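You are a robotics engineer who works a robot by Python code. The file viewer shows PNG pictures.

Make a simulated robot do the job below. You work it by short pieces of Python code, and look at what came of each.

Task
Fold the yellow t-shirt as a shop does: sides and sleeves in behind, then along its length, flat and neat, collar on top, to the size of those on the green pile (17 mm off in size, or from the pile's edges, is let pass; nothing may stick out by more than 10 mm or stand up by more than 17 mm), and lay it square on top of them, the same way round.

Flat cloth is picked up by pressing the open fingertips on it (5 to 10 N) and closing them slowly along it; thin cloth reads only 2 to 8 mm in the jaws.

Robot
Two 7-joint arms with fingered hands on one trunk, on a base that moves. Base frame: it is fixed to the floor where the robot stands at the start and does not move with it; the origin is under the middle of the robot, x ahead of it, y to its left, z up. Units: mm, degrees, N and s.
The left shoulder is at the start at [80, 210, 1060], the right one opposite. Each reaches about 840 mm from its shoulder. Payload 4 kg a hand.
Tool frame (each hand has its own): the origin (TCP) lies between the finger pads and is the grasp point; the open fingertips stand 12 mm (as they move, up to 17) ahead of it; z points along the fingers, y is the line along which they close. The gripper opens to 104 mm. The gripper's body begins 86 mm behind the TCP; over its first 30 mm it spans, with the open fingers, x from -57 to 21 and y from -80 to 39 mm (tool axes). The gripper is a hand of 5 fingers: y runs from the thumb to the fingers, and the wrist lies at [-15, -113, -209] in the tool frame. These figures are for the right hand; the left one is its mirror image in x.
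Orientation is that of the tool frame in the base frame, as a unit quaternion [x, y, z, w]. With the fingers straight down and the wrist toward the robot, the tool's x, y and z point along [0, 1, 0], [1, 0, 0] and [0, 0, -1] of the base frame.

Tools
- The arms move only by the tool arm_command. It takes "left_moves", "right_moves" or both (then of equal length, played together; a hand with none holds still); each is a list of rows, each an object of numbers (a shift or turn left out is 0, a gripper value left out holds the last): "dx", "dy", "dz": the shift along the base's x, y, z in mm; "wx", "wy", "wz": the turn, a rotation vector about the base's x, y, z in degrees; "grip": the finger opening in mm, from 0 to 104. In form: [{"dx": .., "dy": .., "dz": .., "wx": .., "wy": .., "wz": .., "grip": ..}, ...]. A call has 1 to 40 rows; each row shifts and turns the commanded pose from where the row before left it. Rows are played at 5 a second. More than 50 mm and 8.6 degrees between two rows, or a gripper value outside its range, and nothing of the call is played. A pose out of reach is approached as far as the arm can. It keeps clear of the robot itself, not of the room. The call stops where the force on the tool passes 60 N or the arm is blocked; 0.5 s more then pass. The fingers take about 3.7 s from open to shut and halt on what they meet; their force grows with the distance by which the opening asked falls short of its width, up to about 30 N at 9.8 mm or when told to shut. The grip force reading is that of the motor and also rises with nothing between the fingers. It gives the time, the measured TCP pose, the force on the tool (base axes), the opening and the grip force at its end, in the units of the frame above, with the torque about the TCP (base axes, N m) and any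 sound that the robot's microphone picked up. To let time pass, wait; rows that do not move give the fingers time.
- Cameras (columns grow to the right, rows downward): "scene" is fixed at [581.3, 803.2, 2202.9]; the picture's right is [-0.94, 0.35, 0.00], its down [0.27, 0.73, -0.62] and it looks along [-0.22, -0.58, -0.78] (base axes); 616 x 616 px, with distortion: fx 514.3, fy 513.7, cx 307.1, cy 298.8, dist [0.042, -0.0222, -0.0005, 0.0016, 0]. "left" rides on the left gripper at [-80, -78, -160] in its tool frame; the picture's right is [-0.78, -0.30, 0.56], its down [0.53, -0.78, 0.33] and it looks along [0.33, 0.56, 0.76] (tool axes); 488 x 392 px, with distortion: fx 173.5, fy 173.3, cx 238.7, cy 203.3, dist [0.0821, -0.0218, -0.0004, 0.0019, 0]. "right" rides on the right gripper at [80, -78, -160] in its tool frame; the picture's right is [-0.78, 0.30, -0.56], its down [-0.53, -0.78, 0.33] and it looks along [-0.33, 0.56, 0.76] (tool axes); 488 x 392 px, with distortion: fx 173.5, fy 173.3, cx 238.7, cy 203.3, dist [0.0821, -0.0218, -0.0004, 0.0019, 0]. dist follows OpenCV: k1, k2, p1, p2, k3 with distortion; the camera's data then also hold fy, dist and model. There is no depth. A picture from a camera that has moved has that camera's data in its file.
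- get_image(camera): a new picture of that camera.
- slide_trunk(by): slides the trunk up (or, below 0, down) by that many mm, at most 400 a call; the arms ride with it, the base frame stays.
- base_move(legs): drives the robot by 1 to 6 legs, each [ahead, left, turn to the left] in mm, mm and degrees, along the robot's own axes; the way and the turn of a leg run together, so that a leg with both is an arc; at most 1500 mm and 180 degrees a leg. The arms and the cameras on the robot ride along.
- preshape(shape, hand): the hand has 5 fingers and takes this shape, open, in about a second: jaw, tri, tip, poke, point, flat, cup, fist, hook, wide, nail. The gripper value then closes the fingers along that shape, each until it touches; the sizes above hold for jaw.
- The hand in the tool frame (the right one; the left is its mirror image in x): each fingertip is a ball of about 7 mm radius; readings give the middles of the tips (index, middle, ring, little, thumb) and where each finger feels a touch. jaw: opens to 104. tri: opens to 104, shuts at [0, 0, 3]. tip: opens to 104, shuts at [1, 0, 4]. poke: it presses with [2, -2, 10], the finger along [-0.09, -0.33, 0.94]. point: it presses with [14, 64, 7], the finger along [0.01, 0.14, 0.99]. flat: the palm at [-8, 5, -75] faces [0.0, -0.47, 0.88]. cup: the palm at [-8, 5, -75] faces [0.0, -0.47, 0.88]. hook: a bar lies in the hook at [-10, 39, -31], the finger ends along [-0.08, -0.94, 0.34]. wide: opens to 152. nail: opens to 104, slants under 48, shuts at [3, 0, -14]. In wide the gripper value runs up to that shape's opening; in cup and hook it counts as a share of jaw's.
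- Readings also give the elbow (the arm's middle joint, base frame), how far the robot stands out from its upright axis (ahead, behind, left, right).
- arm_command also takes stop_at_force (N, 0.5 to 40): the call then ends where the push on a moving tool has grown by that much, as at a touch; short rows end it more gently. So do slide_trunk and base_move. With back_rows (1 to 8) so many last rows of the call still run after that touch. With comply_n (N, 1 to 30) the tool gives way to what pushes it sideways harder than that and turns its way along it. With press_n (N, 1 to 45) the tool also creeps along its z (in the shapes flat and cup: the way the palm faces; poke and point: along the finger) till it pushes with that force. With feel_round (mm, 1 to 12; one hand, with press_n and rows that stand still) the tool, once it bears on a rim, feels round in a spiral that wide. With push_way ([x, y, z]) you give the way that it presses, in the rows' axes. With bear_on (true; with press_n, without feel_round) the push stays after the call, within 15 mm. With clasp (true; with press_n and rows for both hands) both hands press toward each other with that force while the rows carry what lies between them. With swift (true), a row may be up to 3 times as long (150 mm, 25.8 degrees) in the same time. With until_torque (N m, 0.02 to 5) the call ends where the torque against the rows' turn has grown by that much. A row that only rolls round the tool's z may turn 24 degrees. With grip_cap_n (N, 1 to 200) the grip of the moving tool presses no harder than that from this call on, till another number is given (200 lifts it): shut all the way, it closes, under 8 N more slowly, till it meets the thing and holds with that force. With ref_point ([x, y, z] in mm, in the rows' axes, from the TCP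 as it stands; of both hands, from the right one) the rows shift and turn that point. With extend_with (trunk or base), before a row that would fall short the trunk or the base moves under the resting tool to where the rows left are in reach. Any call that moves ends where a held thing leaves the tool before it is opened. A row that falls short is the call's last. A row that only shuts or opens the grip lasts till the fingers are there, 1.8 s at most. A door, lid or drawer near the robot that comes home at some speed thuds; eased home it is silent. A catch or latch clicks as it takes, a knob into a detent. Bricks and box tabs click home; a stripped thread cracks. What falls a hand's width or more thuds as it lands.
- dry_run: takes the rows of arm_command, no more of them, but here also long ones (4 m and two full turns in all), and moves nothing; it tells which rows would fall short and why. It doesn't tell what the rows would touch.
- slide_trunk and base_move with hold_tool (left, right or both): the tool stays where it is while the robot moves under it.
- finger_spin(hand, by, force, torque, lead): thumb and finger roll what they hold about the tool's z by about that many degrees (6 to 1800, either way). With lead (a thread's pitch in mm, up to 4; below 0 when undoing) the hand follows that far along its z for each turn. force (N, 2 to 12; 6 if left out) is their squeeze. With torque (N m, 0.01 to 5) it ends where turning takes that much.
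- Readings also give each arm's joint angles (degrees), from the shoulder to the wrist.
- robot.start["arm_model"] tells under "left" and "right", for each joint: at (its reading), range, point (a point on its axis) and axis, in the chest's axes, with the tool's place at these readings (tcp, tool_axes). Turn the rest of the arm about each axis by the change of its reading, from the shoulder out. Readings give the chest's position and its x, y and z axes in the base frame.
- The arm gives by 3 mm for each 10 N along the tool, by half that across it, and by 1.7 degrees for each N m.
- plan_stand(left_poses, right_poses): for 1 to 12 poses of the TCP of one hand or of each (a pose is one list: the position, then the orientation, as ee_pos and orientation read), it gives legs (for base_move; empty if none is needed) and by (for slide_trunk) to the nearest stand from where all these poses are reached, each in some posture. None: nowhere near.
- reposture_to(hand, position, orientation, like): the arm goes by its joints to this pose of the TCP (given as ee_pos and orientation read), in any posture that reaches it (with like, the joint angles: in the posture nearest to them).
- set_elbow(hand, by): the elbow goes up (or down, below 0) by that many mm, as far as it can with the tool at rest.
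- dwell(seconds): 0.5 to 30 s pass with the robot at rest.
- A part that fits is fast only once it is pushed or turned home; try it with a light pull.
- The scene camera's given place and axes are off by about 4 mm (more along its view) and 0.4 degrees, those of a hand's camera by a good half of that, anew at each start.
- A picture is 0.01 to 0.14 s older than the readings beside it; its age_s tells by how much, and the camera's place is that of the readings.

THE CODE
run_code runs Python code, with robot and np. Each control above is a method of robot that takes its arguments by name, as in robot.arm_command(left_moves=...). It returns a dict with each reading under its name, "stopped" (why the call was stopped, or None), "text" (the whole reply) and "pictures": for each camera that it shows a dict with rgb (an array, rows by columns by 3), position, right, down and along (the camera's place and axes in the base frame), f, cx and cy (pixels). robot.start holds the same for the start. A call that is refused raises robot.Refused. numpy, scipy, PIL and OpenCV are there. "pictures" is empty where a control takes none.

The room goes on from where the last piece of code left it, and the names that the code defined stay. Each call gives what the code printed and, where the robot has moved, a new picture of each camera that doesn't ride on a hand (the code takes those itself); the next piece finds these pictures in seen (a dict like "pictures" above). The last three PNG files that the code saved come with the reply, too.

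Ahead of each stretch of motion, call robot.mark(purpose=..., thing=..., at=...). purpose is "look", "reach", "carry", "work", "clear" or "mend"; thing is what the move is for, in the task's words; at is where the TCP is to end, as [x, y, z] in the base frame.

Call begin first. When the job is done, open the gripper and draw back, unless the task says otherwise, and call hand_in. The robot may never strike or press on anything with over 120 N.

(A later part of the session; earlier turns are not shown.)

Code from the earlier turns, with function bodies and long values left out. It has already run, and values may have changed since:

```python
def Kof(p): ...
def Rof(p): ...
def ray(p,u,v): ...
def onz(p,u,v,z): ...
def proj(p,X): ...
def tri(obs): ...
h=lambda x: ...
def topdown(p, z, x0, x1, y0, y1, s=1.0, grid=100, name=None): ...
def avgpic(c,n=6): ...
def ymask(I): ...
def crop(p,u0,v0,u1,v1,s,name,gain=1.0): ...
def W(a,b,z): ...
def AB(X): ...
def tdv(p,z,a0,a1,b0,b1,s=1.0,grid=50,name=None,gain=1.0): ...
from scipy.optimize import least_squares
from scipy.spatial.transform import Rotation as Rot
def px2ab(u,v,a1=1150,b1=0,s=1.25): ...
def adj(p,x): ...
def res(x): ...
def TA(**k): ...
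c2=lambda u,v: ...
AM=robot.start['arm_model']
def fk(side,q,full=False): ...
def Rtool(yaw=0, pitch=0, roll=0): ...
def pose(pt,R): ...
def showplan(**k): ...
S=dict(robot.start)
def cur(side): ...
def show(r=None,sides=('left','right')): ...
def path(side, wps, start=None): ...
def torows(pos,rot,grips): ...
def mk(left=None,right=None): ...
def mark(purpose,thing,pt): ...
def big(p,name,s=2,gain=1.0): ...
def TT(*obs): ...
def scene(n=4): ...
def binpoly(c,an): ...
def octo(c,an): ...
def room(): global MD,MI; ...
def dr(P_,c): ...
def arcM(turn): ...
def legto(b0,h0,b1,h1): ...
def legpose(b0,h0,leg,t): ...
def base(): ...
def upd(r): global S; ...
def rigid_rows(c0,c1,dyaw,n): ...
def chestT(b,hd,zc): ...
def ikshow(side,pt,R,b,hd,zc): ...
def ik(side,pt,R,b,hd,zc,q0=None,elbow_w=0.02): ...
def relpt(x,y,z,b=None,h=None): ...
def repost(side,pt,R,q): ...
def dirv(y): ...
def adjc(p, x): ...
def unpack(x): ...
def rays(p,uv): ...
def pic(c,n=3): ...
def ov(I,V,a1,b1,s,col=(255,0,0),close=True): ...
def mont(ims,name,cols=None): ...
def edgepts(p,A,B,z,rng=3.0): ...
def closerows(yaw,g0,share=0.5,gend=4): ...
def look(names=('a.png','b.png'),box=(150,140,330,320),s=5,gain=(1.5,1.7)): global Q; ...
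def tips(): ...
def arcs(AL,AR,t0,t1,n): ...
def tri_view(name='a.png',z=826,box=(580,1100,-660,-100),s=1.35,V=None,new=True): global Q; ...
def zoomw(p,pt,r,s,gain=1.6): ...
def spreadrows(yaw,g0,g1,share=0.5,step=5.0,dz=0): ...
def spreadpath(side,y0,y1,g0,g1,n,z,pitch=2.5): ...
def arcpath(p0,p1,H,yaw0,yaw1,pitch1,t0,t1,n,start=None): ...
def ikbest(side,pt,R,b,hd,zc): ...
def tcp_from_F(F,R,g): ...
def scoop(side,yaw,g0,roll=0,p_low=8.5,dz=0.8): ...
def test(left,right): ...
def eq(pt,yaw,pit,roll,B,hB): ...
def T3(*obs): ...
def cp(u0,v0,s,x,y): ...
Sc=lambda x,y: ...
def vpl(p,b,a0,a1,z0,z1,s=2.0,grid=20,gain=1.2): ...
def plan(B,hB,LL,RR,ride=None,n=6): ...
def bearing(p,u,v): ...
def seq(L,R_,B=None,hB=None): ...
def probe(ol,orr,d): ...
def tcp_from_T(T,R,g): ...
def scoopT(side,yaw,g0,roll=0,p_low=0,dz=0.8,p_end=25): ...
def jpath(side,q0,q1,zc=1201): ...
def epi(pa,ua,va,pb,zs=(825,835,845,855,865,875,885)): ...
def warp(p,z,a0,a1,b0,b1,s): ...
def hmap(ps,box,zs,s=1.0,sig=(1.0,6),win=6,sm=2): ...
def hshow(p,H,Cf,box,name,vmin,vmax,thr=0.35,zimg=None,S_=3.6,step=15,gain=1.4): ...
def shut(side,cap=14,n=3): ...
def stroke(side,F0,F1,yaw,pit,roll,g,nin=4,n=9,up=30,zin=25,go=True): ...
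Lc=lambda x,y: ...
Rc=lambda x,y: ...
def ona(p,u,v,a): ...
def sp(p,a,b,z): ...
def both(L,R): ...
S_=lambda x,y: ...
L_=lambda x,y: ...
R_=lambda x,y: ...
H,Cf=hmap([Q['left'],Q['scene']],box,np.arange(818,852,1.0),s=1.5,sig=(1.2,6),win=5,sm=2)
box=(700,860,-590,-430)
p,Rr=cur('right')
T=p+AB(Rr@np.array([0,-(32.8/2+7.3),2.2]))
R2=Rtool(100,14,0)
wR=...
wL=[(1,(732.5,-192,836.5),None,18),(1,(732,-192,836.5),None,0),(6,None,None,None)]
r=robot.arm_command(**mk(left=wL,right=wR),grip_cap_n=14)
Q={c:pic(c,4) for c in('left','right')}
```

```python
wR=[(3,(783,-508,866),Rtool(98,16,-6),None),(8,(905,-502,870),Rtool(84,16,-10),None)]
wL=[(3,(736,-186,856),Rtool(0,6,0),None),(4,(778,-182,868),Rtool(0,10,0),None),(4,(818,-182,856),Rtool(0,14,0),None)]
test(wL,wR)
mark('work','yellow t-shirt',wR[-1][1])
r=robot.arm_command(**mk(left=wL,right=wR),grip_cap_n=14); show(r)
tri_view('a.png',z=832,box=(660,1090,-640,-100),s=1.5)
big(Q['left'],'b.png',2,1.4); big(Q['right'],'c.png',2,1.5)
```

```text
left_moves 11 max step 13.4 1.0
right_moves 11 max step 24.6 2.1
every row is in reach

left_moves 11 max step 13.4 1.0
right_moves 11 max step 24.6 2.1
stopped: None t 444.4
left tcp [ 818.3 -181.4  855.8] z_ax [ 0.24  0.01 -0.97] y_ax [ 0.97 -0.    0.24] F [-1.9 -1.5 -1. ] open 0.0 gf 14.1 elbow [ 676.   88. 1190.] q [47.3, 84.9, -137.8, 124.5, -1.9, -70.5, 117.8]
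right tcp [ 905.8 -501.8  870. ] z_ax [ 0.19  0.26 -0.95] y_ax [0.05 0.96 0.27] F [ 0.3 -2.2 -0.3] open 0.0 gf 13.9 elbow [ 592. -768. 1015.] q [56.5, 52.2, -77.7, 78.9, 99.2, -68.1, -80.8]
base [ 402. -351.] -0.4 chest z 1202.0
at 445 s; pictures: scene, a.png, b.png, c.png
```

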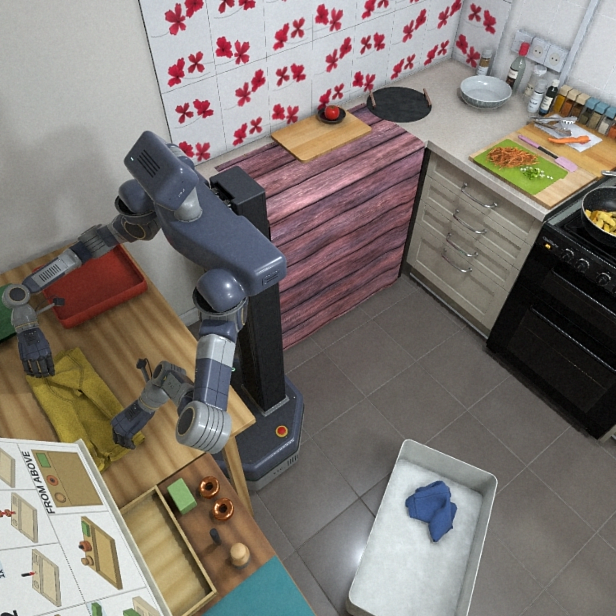

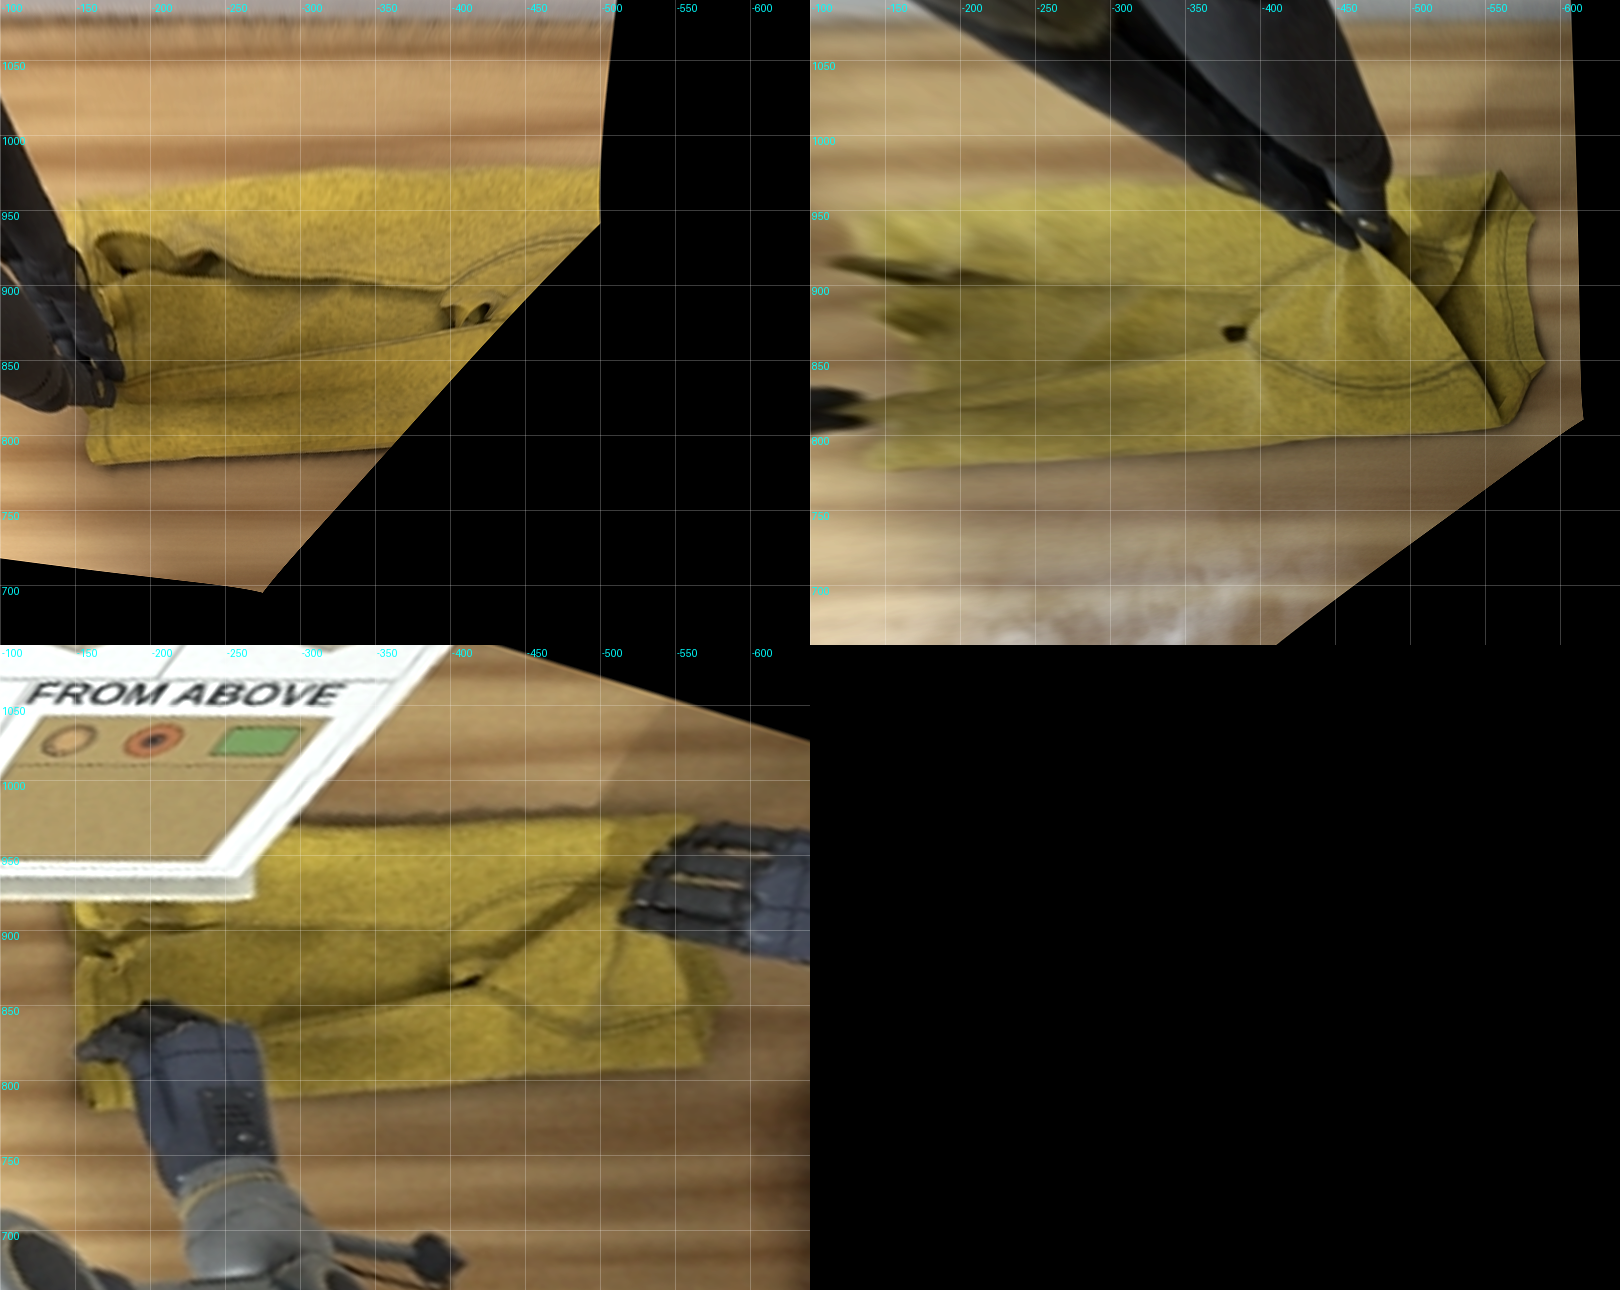

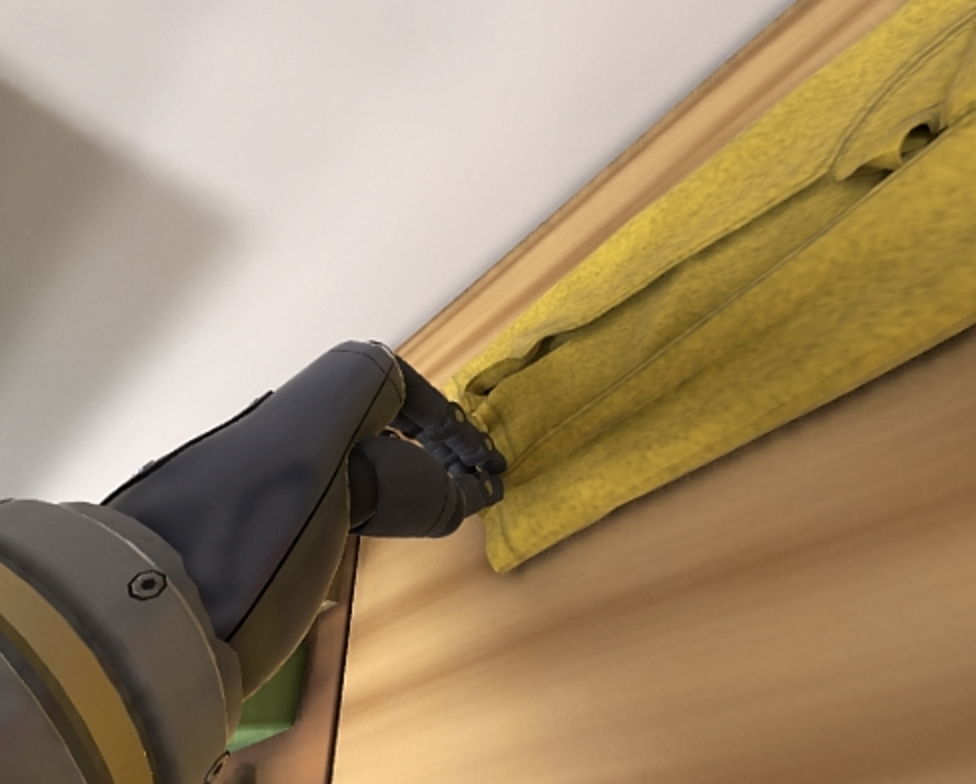

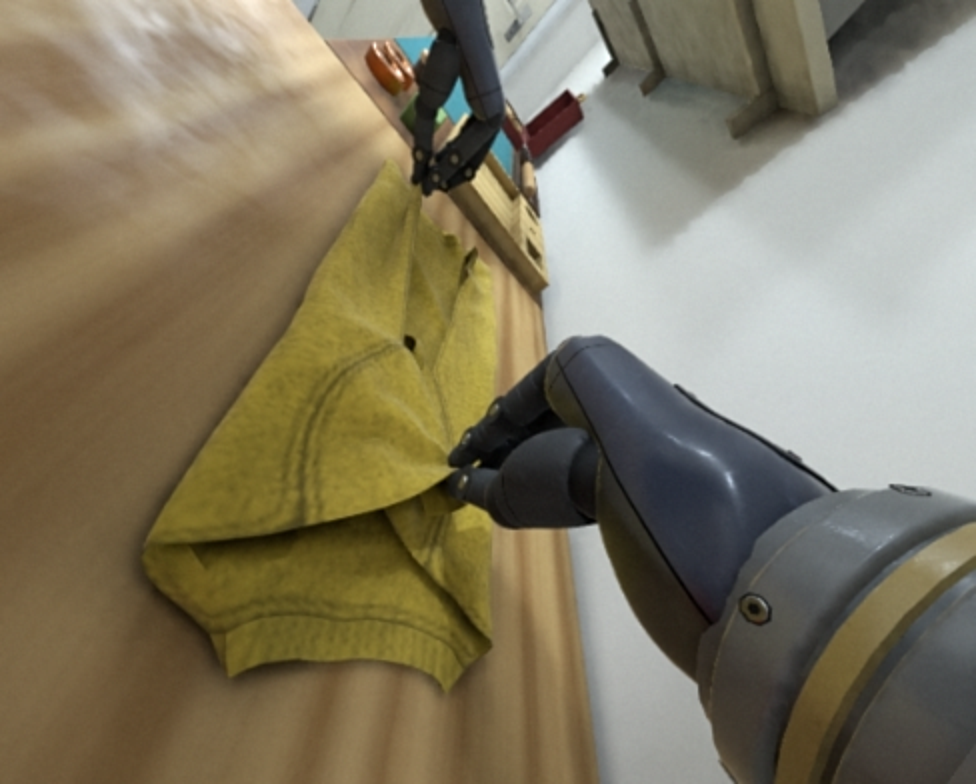

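```python
wR=[(3,(926,-509,873),Rtool(80,16,-26),None),(2,(925,-509,858),Rtool(80,15,-20),None),(2,(915,-509,848),Rtool(82,14,-10),None)]
wL=[(4,(834,-182,852),Rtool(0,15,0),None),(3,(840,-183,843),Rtool(0,16,0),None)]
test(wL,wR)
mark('work','yellow t-shirt',wR[-1][1])
r=robot.arm_command(**mk(left=wL,right=wR)); show(r)
tri_view('a.png',z=832,box=(660,1090,-640,-100),s=1.5)
crop(Q['left'],300,0,488,170,6,'b.png',1.4); crop(Q['right'],150,130,290,300,6,'c.png',1.6)
```

```text
left_moves 7 max step 4.8 0.3
right_moves 7 max step 11.0 5.7
every row is in reach

left_moves 7 max step 4.8 0.3
right_moves 7 max step 11.0 5.7
stopped: None t 446.4
left tcp [ 839.7 -183.2  843.3] z_ax [ 0.28 -0.   -0.96] y_ax [ 0.96 -0.    0.28] F [-0.3 -0.1 -0.1] open 0.0 gf 14.4 elbow [ 666.   93. 1164.] q [49.2, 80.2, -136.2, 119.5, -5.5, -68.0, 114.8]
right tcp [ 914.2 -508.6  847.8] z_ax [ 0.21  0.21 -0.96] y_ax [0.1  0.97 0.23] F [ 0.3 -2.2  1.3] open 0.0 gf 13.9 elbow [ 589. -765. 1010.] q [56.4, 51.2, -79.1, 77.5, 96.1, -64.8, -80.8]
base [ 402. -351.] -0.4 chest z 1201.3
at 446 s; pictures: scene, a.png, b.png, c.png
```

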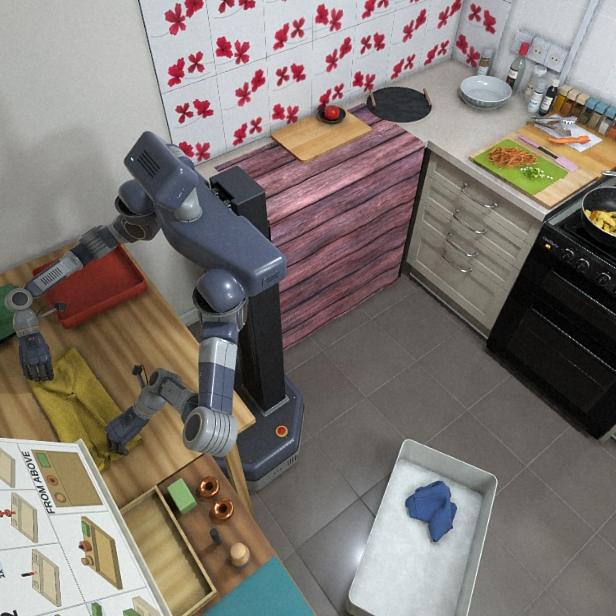

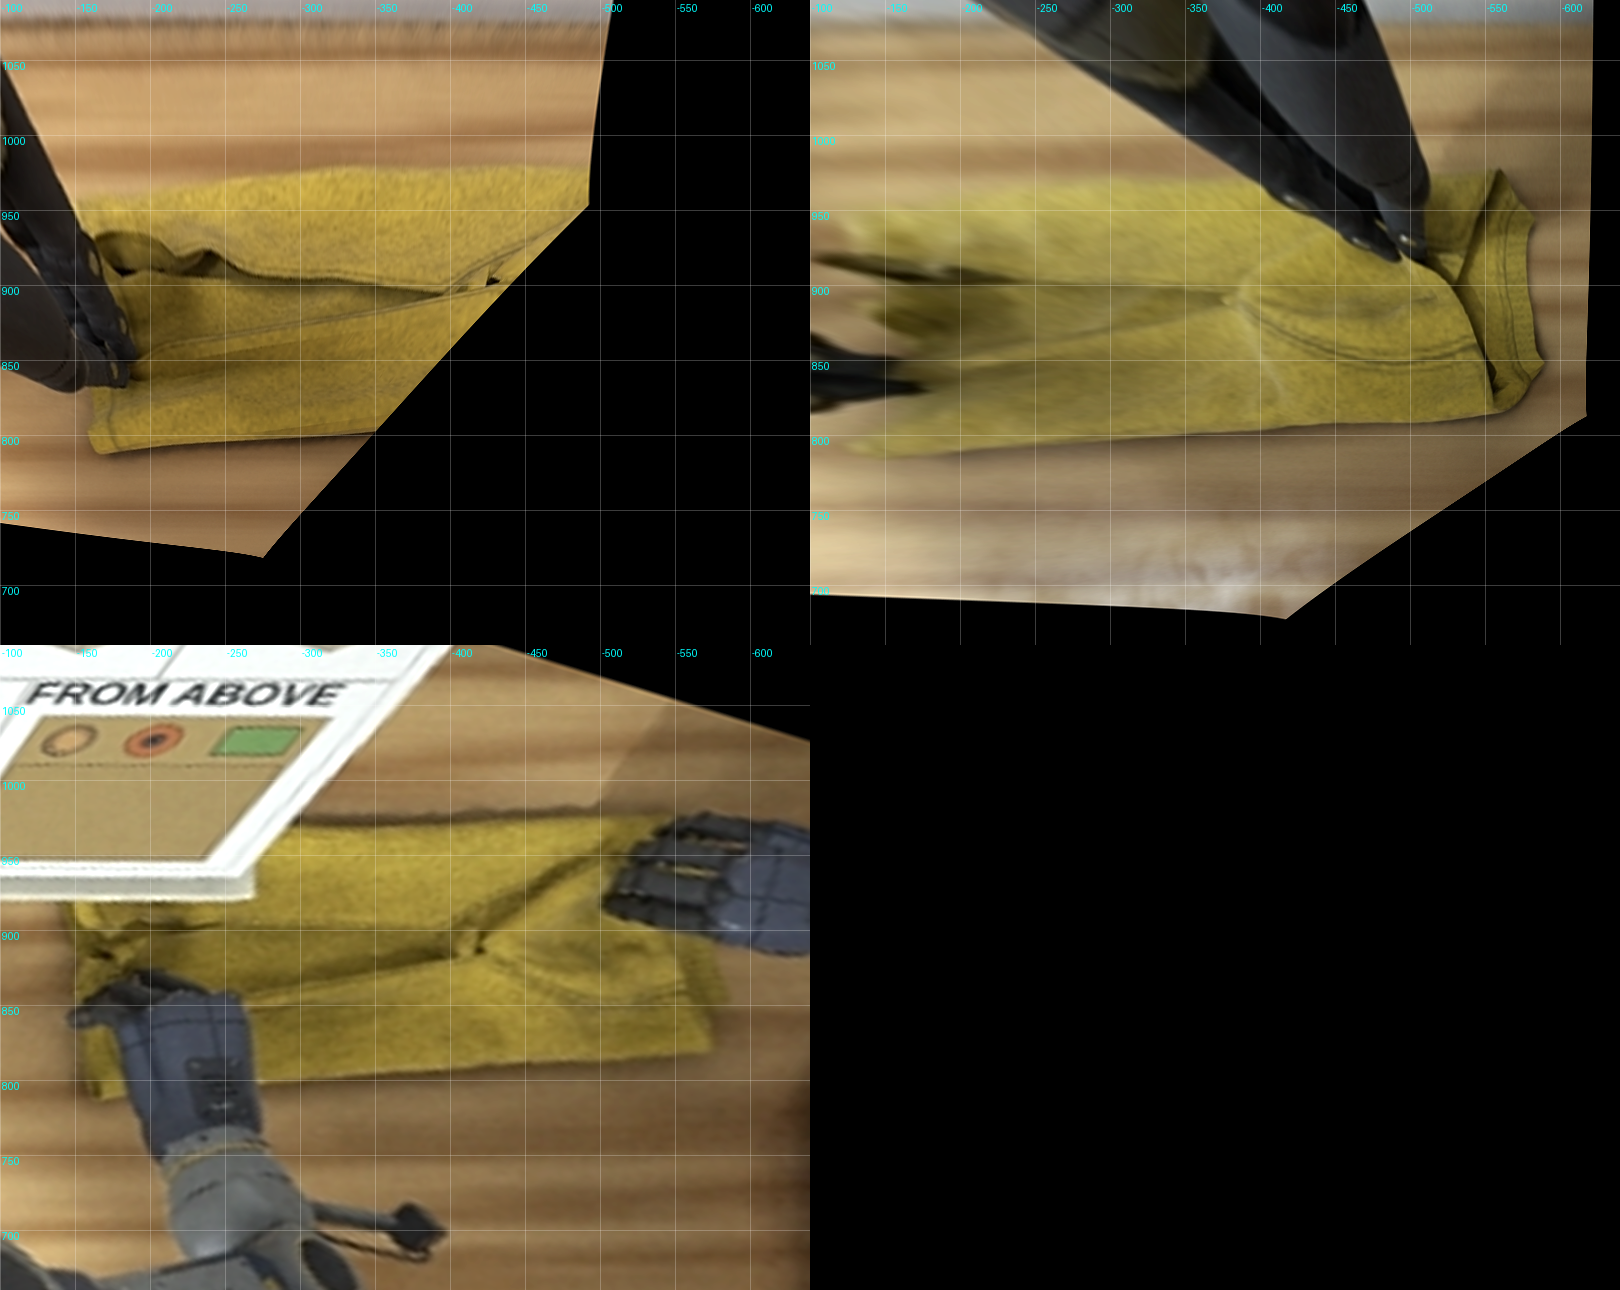

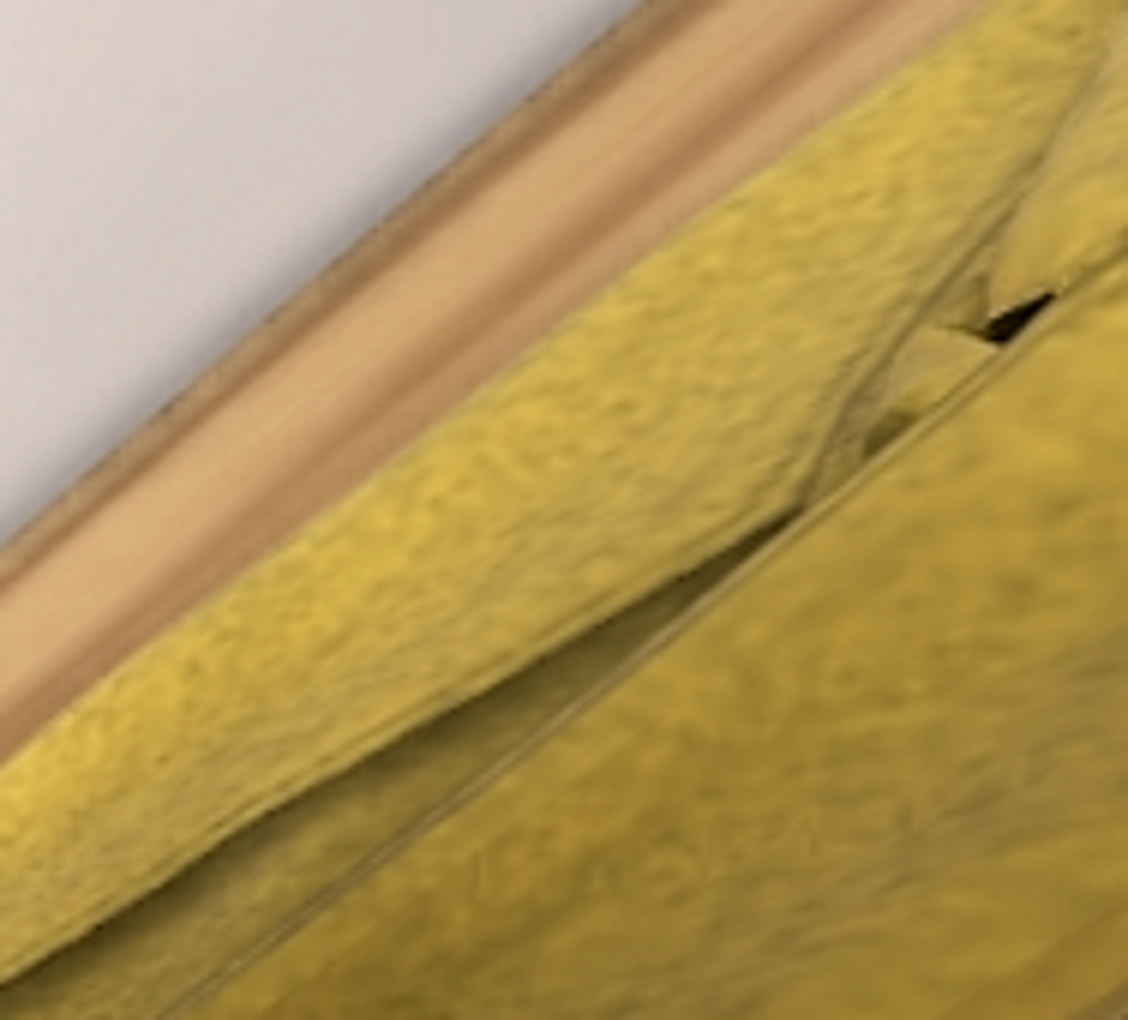

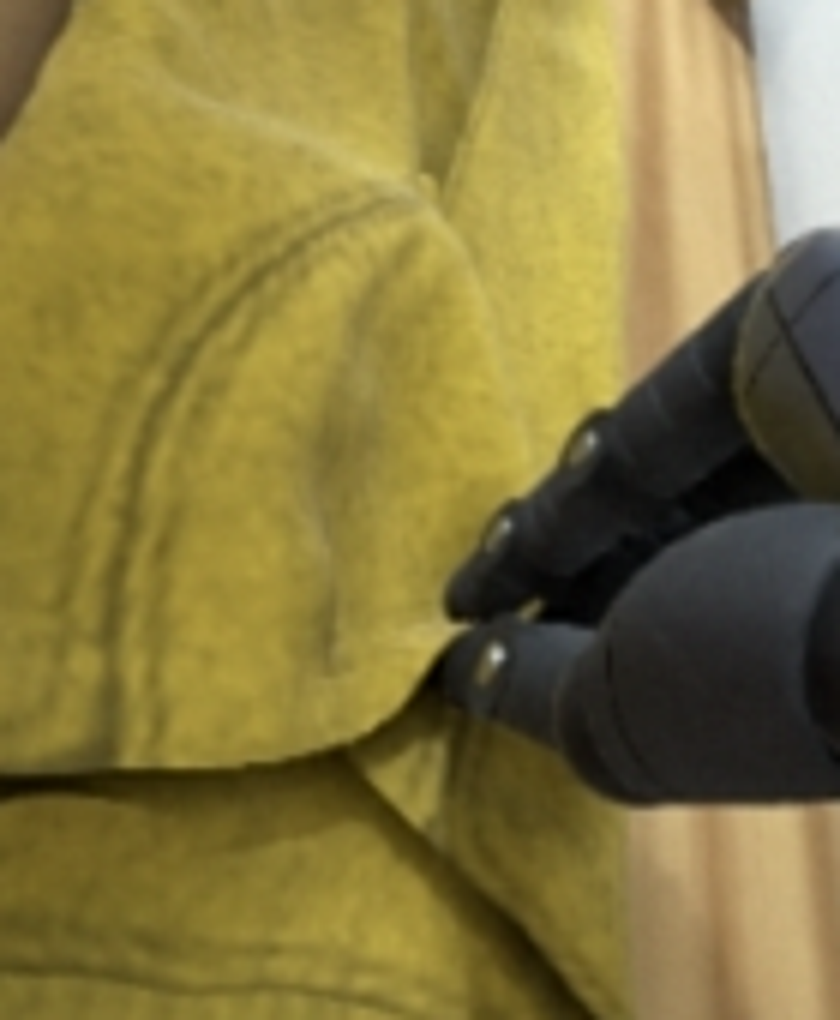

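```python
def tcp_from_P(Pm,R,side):
    return np.array(Pm,float)-AB(R@np.array([-8 if side=='right' else 8,5,-75.]))
Rf=Rtool(0,28,0)
print(AB(Rf@np.array([0,-0.47,0.88])).round(2), AB(Rf@np.array([0,113,-20.])-Rf@np.array([0,5,-75.])).round())
for side,bb in(('left',-215),('left',-320),('right',-520),('right',-420)):
    for yaw in(0,):
        R=Rtool(yaw,28,0); pt=tcp_from_P((845,bb,835),R,side)
        q=ik(side,pt,R,(402,-351),-0.4,1201,q0=np.array(S[side+'_joint angles']),elbow_w=0.002)
        print(side,pt.round(),q[0].round(),round(q[1],1),round(q[2],1),'elbow',q[3].round(),'wrist',(pt+AB(R@np.array([-15 if side=='right' else 15,-113,-209.]))).round())
print(AM['left']['range'])
```

```text
[-0. -0. -1.] [121.   0.   2.]
left [ 876. -223.  766.] [  71.   37. -131.   97.  -43.  -54.   93.] 0.0 0.0 elbow [529.  44. 968.] wrist [ 678. -208.  898.]
left [ 876. -328.  766.] [  34.   36. -116.   89.  -35.  -72.   99.] 0.0 0.0 elbow [623. -25. 963.] wrist [ 678. -313.  898.]
right [ 876. -512.  766.] [ 38. -20. -33.  98.   6. -17. -18.] 0.0 0.0 elbow [ 380. -495.  925.] wrist [ 678. -527.  898.]
right [ 876. -412.  766.] [  56.   28. -121.   92.  -43.  -60.   90.] 0.0 0.0 elbow [ 548. -695.  942.] wrist [ 678. -427.  898.]
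[[-107.0, 107.0], [-66.0, 124.0], [-147.0, 147.0], [2.0, 147.0], [-164.0, 164.0], [-115.0, 115.0], [-172.0, 172.0]]
at 446 s; pictures: none, as the robot has not moved
```

```python
Q={c:pic(c,3) for c in('right','scene')}
crop(Q['scene'],150,465,280,585,7,'a.png',1.2); crop(Q['right'],165,0,265,80,10,'b.png',1.4)
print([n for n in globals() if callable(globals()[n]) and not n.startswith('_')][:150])
```

```text
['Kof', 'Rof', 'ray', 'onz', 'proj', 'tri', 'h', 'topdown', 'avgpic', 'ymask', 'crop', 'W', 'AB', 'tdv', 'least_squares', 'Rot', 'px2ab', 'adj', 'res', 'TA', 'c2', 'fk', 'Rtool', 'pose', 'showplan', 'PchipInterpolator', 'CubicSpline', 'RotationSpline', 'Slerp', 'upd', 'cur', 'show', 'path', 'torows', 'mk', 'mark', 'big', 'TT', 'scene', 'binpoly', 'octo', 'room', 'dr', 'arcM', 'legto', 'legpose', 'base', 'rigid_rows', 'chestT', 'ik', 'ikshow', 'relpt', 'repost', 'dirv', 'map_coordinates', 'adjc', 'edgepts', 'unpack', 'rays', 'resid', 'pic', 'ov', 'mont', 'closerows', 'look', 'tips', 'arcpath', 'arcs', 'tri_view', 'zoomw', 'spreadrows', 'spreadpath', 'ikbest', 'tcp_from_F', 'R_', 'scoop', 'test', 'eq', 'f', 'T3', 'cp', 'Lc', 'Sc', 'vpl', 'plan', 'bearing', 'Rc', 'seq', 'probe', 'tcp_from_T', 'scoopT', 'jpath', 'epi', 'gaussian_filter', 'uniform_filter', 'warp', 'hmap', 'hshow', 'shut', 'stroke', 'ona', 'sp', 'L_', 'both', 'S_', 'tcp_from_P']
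at 446 s; pictures: a.png, b.png
```

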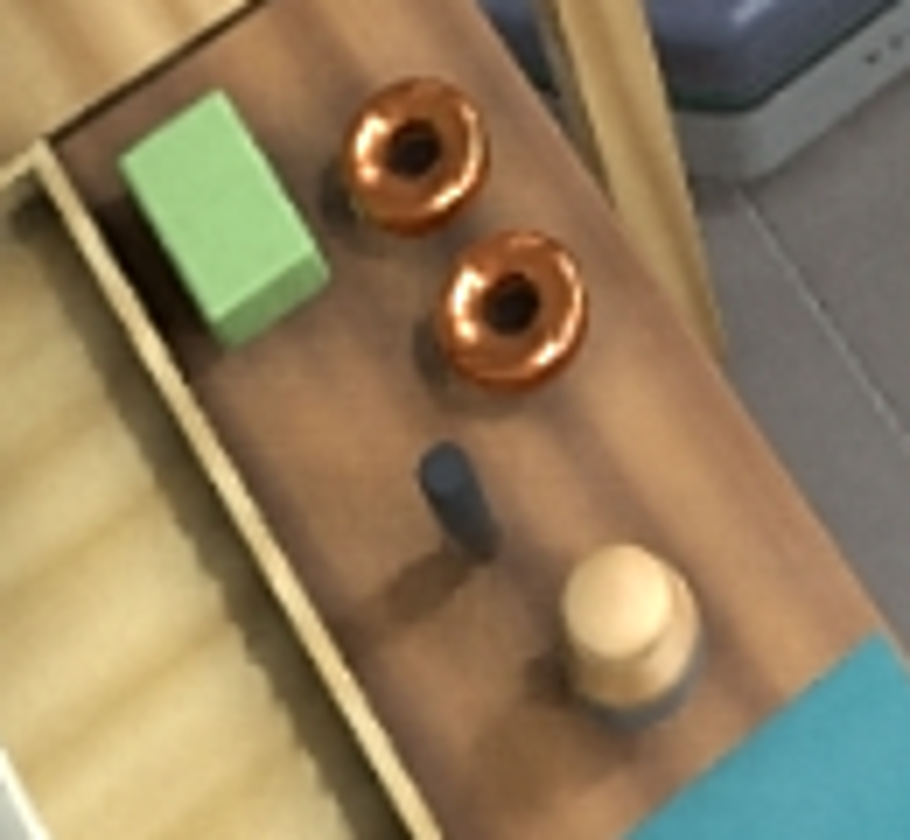

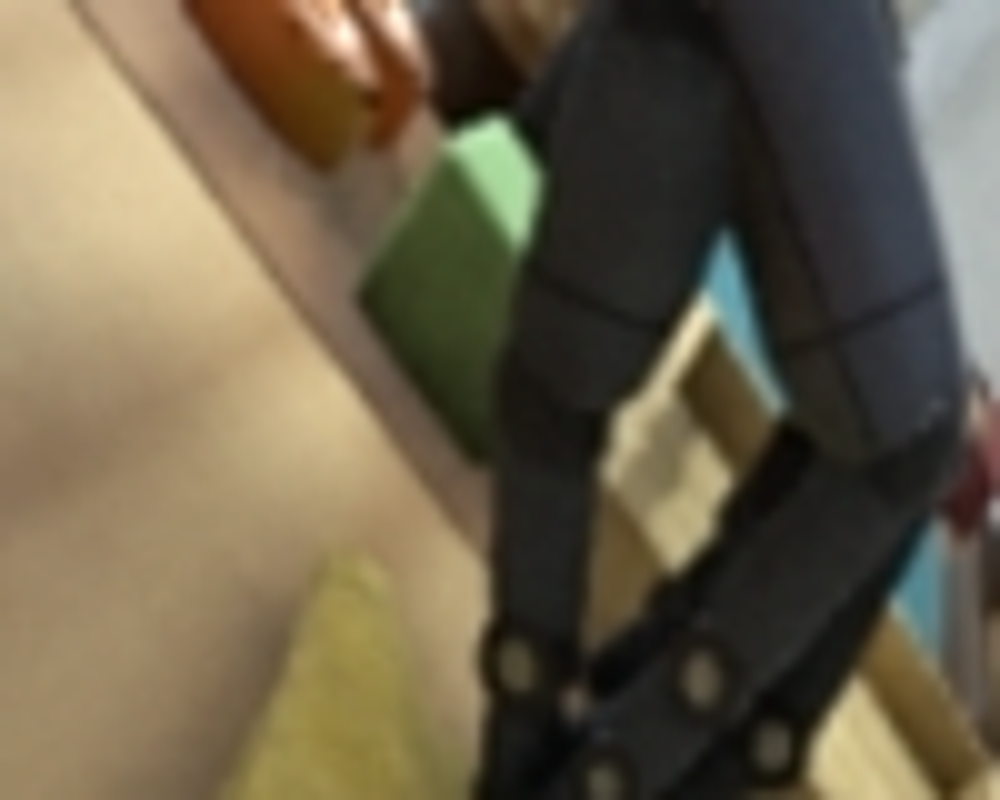

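```python
wR=[(2,(914,-513,847),None,24),(2,(912,-530,856),None,None),(10,(880,-505,885),Rtool(8,26,0),None)]
wL=[(2,(846,-183,844),None,24),(2,(846,-183,872),None,None),(10,(785,-120,975),Rtool(-70,0,0),36)]
test(wL,wR)
mark('work','yellow t-shirt',wR[-1][1])
r=robot.arm_command(**mk(left=wL,right=wR)); show(r)
r=robot.preshape(shape='flat',hand='right'); show(r,('right',)); tips()
tri_view('a.png',z=835,box=(660,1090,-640,-100),s=1.5)
big(Q['left'],'b.png',2,1.4); big(Q['right'],'c.png',2,1.5)
```

```text
left_moves 14 max step 17.3 7.1
right_moves 14 max step 10.1 7.4
every row is in reach

left_moves 14 max step 17.3 7.1
right_moves 14 max step 10.1 7.4
stopped: None t 451.6
left tcp [ 785.5 -119.5  974.7] z_ax [ 0. -0. -1.] y_ax [ 0.34 -0.94  0.  ] F [ 0.1 -1.  -0.8] open 36.0 gf 0.0 elbow [ 508.  155. 1157.] q [81.4, 81.6, -88.1, 110.8, 108.1, -66.9, -45.0]
right tcp [ 879.7 -504.7  885.1] z_ax [ 0.44  0.07 -0.9 ] y_ax [0.89 0.13 0.44] F [ 0.1 -2.1  0. ] open 23.8 gf 0.0 elbow [ 429. -667.  924.] q [106.5, 20.5, -123.5, 117.9, -1.5, -44.6, 20.7]
base [ 402. -351.] -0.4 chest z 1201.5
stopped: None t 452.5
right tcp [ 880.3 -505.2  885.2] z_ax [ 0.44  0.07 -0.9 ] y_ax [0.89 0.13 0.44] F [ 0.1 -1.8 -0.1] open 96.1 gf 0.1 elbow [ 430. -666.  924.] q [106.3, 20.4, -123.1, 117.8, -1.2, -44.6, 20.5]
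base [ 402. -351.] -0.4 chest z 1201.5
left [[-5.9, 25.7, 3.3], [10.8, 25.3, 3.8], [28.1, 26.6, 0.1], [43.3, 27.8, -13.4], [0.0, -26.4, 3.4]] None
right [[11.6, 94.6, -20.6], [-11.2, 103.8, -16.0], [-32.2, 95.9, -21.0], [-54.8, 71.4, -31.2], [45.7, 54.1, -45.6]] None
at 453 s; pictures: scene, a.png, b.png, c.png
```

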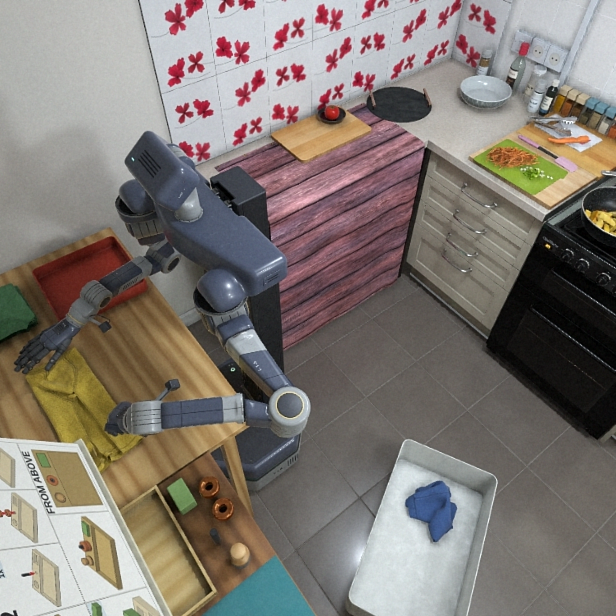

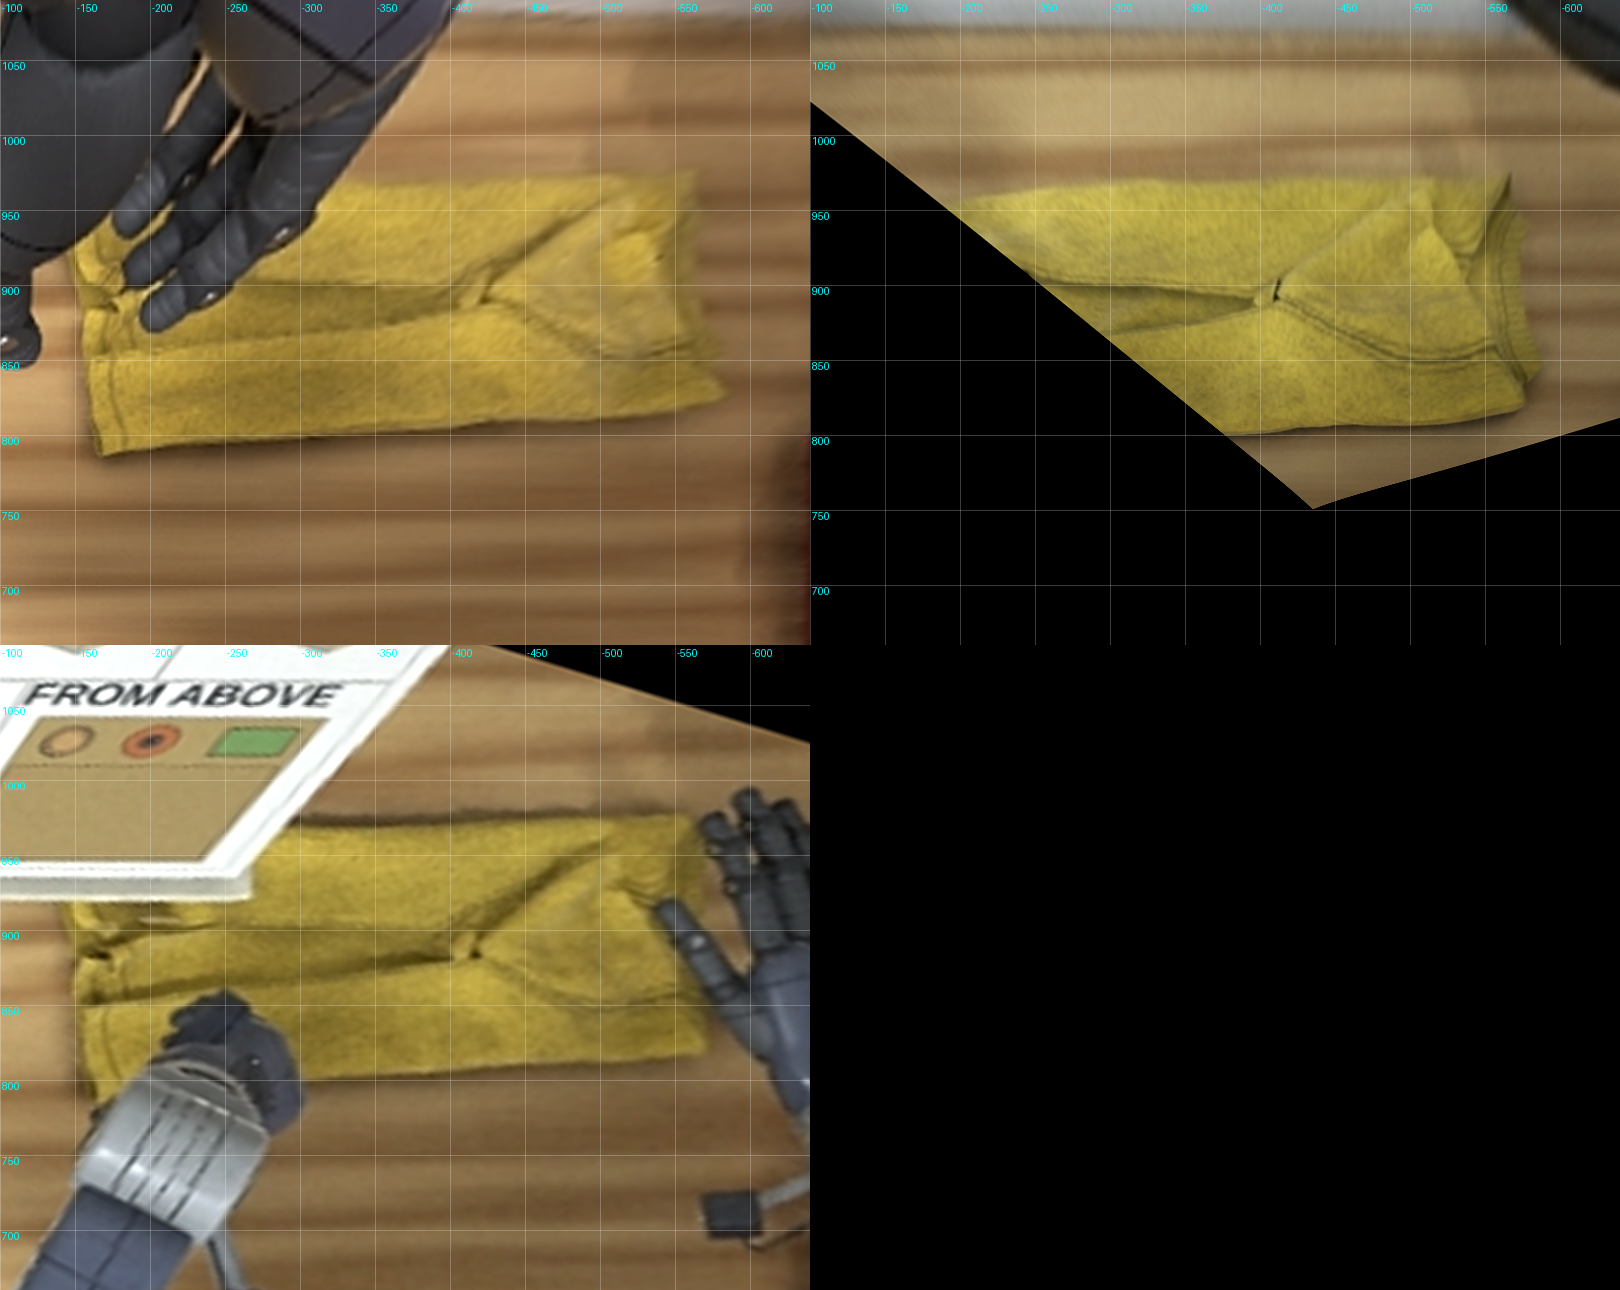

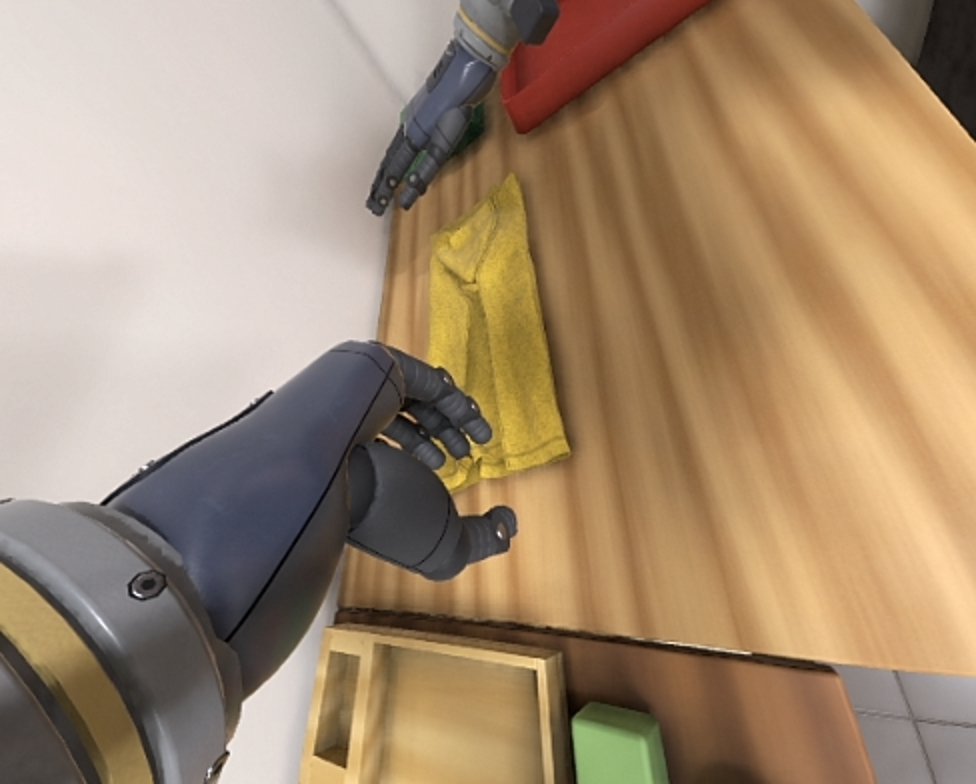

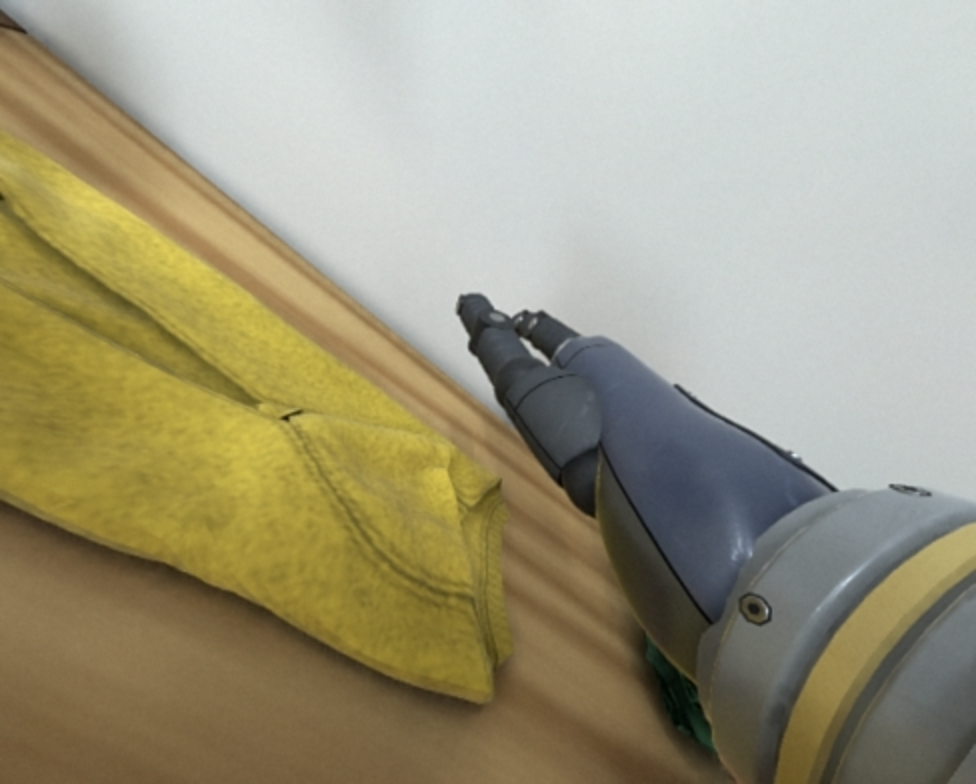

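```python
def elbows(side,pt,R,b=(402,-351),hd=-0.4,zc=1201,q0=None):
    pc,Rc_=chestT(b,hd,zc); tp=Rc_.T@(W(*pt)-pc); tR=Rc_.T@R; lo,hi=np.array(AM[side]['range']).T
    q=np.array(q0 if q0 is not None else S[side+'_joint angles'],float)
    for ez in (950,1000,1050,1100,1150):
        def res(q):
            T,Rt,pts,_=fk(side,q,True)
            return np.r_[(T-tp),np.degrees(Rot.from_matrix(Rt@tR.T).as_rotvec())*3,0.2*((Rc_@pts[3]+pc)[2]-ez)]
        s=least_squares(res,np.clip(q,lo+1,hi-1),bounds=(lo,hi),max_nfev=80); q=s.x
        T,Rt,pts,_=fk(side,q,True); print(' ',ez,q.round(),'err',np.linalg.norm(s.fun[:6]).round(1),'elbow',AB(Rc_@pts[3]+pc).round())
for bb,yaw in((-525,8),(-370,15),(-205,25)):
    R=Rtool(yaw,28,0); pt=tcp_from_P((848,bb,835),R,'right'); print(bb,pt.round()); elbows('right',pt,R)
```

```text
-525 [ 877. -513.  766.]
  950 [  99.   30. -133.   97.  -37.  -26.   68.] err 0.0 elbow [ 437. -720.  950.]
  1000 [  77.   45. -133.   97.  -44.  -39.   96.] err 0.0 elbow [ 512. -781. 1000.]
  1050 [  62.   57. -138.   97.  -42.  -50.  113.] err 0.0 elbow [ 586. -796. 1050.]
  1100 [  47.   67. -146.   97.  -36.  -60.  129.] err 0.0 elbow [ 660. -777. 1100.]
  1150 [  44.   69. -147.   98.  -33.  -61.  132.] err 3.0 elbow [ 674. -769. 1113.]
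-370 [ 876. -354.  766.]
  950 [  48.   31. -117.   90.  -40.  -49.   86.] err 0.0 elbow [ 574. -694.  950.]
  1000 [  34.   46. -123.   90.  -33.  -59.  103.] err 0.0 elbow [ 651. -701. 1000.]
  1050 [  23.   57. -130.   90.  -25.  -66.  117.] err 0.0 elbow [ 709. -679. 1050.]
  1100 [  12.   67. -139.   90.  -16.  -71.  131.] err 0.0 elbow [ 751. -634. 1100.]
  1150 [   3.   74. -147.   90.   -8.  -73.  142.] err 1.0 elbow [ 769. -588. 1135.]
-205 [ 873. -185.  766.]
  950 [ 79. -33. -96.  70. -40. -12.   6.] err 0.0 elbow [ 429. -403.  950.]
  1000 [ 80. -47. -77.  70.  20.  -9. -74.] err 0.0 elbow [ 423. -344. 1000.]
  1050 [  85.  -58.  -64.   70.   48.  -16. -120.] err 0.0 elbow [ 441. -303. 1050.]
  1100 [  91.  -66.  -53.   70.   52.  -23. -138.] err 0.0 elbow [ 468. -281. 1090.]
  1150 [  91.  -66.  -53.   70.   52.  -23. -138.] err 0.2 elbow [ 468. -281. 1090.]
at 453 s; pictures: none, as the robot has not moved
```

```python
r=robot.set_elbow(hand='right',by=190); show(r,('right',))
Rf=Rtool(10,28,0)
wR=[(4,tcp_from_P((848,-527,872),Rf,'right'),Rf,None)]
test(None,wR)
r=robot.arm_command(**mk(right=wR)); show(r,('right',))
Q={c:pic(c,3) for c in('left','right')}
crop(Q['left'],150,20,310,180,6,'a.png',1.4); big(Q['right'],'b.png',2,1.5)
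```

```text
stopped: None t 454.6
right tcp [ 879.9 -505.5  885.2] z_ax [ 0.44  0.07 -0.9 ] y_ax [0.89 0.13 0.44] F [-0.4 -2.4  0.3] open 0.0 gf 0.0 elbow [ 594. -822. 1107.] q [62.6, 69.4, -125.8, 117.9, -16.8, -55.0, 95.0]
base [ 402. -351.] -0.4 chest z 1201.9
right_moves 4 max step 24.4 0.6
every row is in reach
right fingertips at the last pose, as now bent (base frame): [[1052.0, -181.0, 870.0], [1072.0, -195.0, 871.0], [1072.0, -218.0, 866.0], [1061.0, -250.0, 872.0], [998.0, -176.0, 872.0]]
right_moves 4 max step 24.4 0.6
stopped: None t 456.5
right tcp [ 877.6 -513.6  803.5] z_ax [ 0.46  0.08 -0.88] y_ax [0.87 0.15 0.47] F [-0.4 -1.7 -0.2] open 0.0 gf 0.0 elbow [ 566. -810. 1058.] q [67.4, 58.4, -134.9, 104.4, -37.5, -47.0, 104.2]
base [ 402. -351.] -0.4 chest z 1202.8
at 457 s; pictures: scene, a.png, b.png
```

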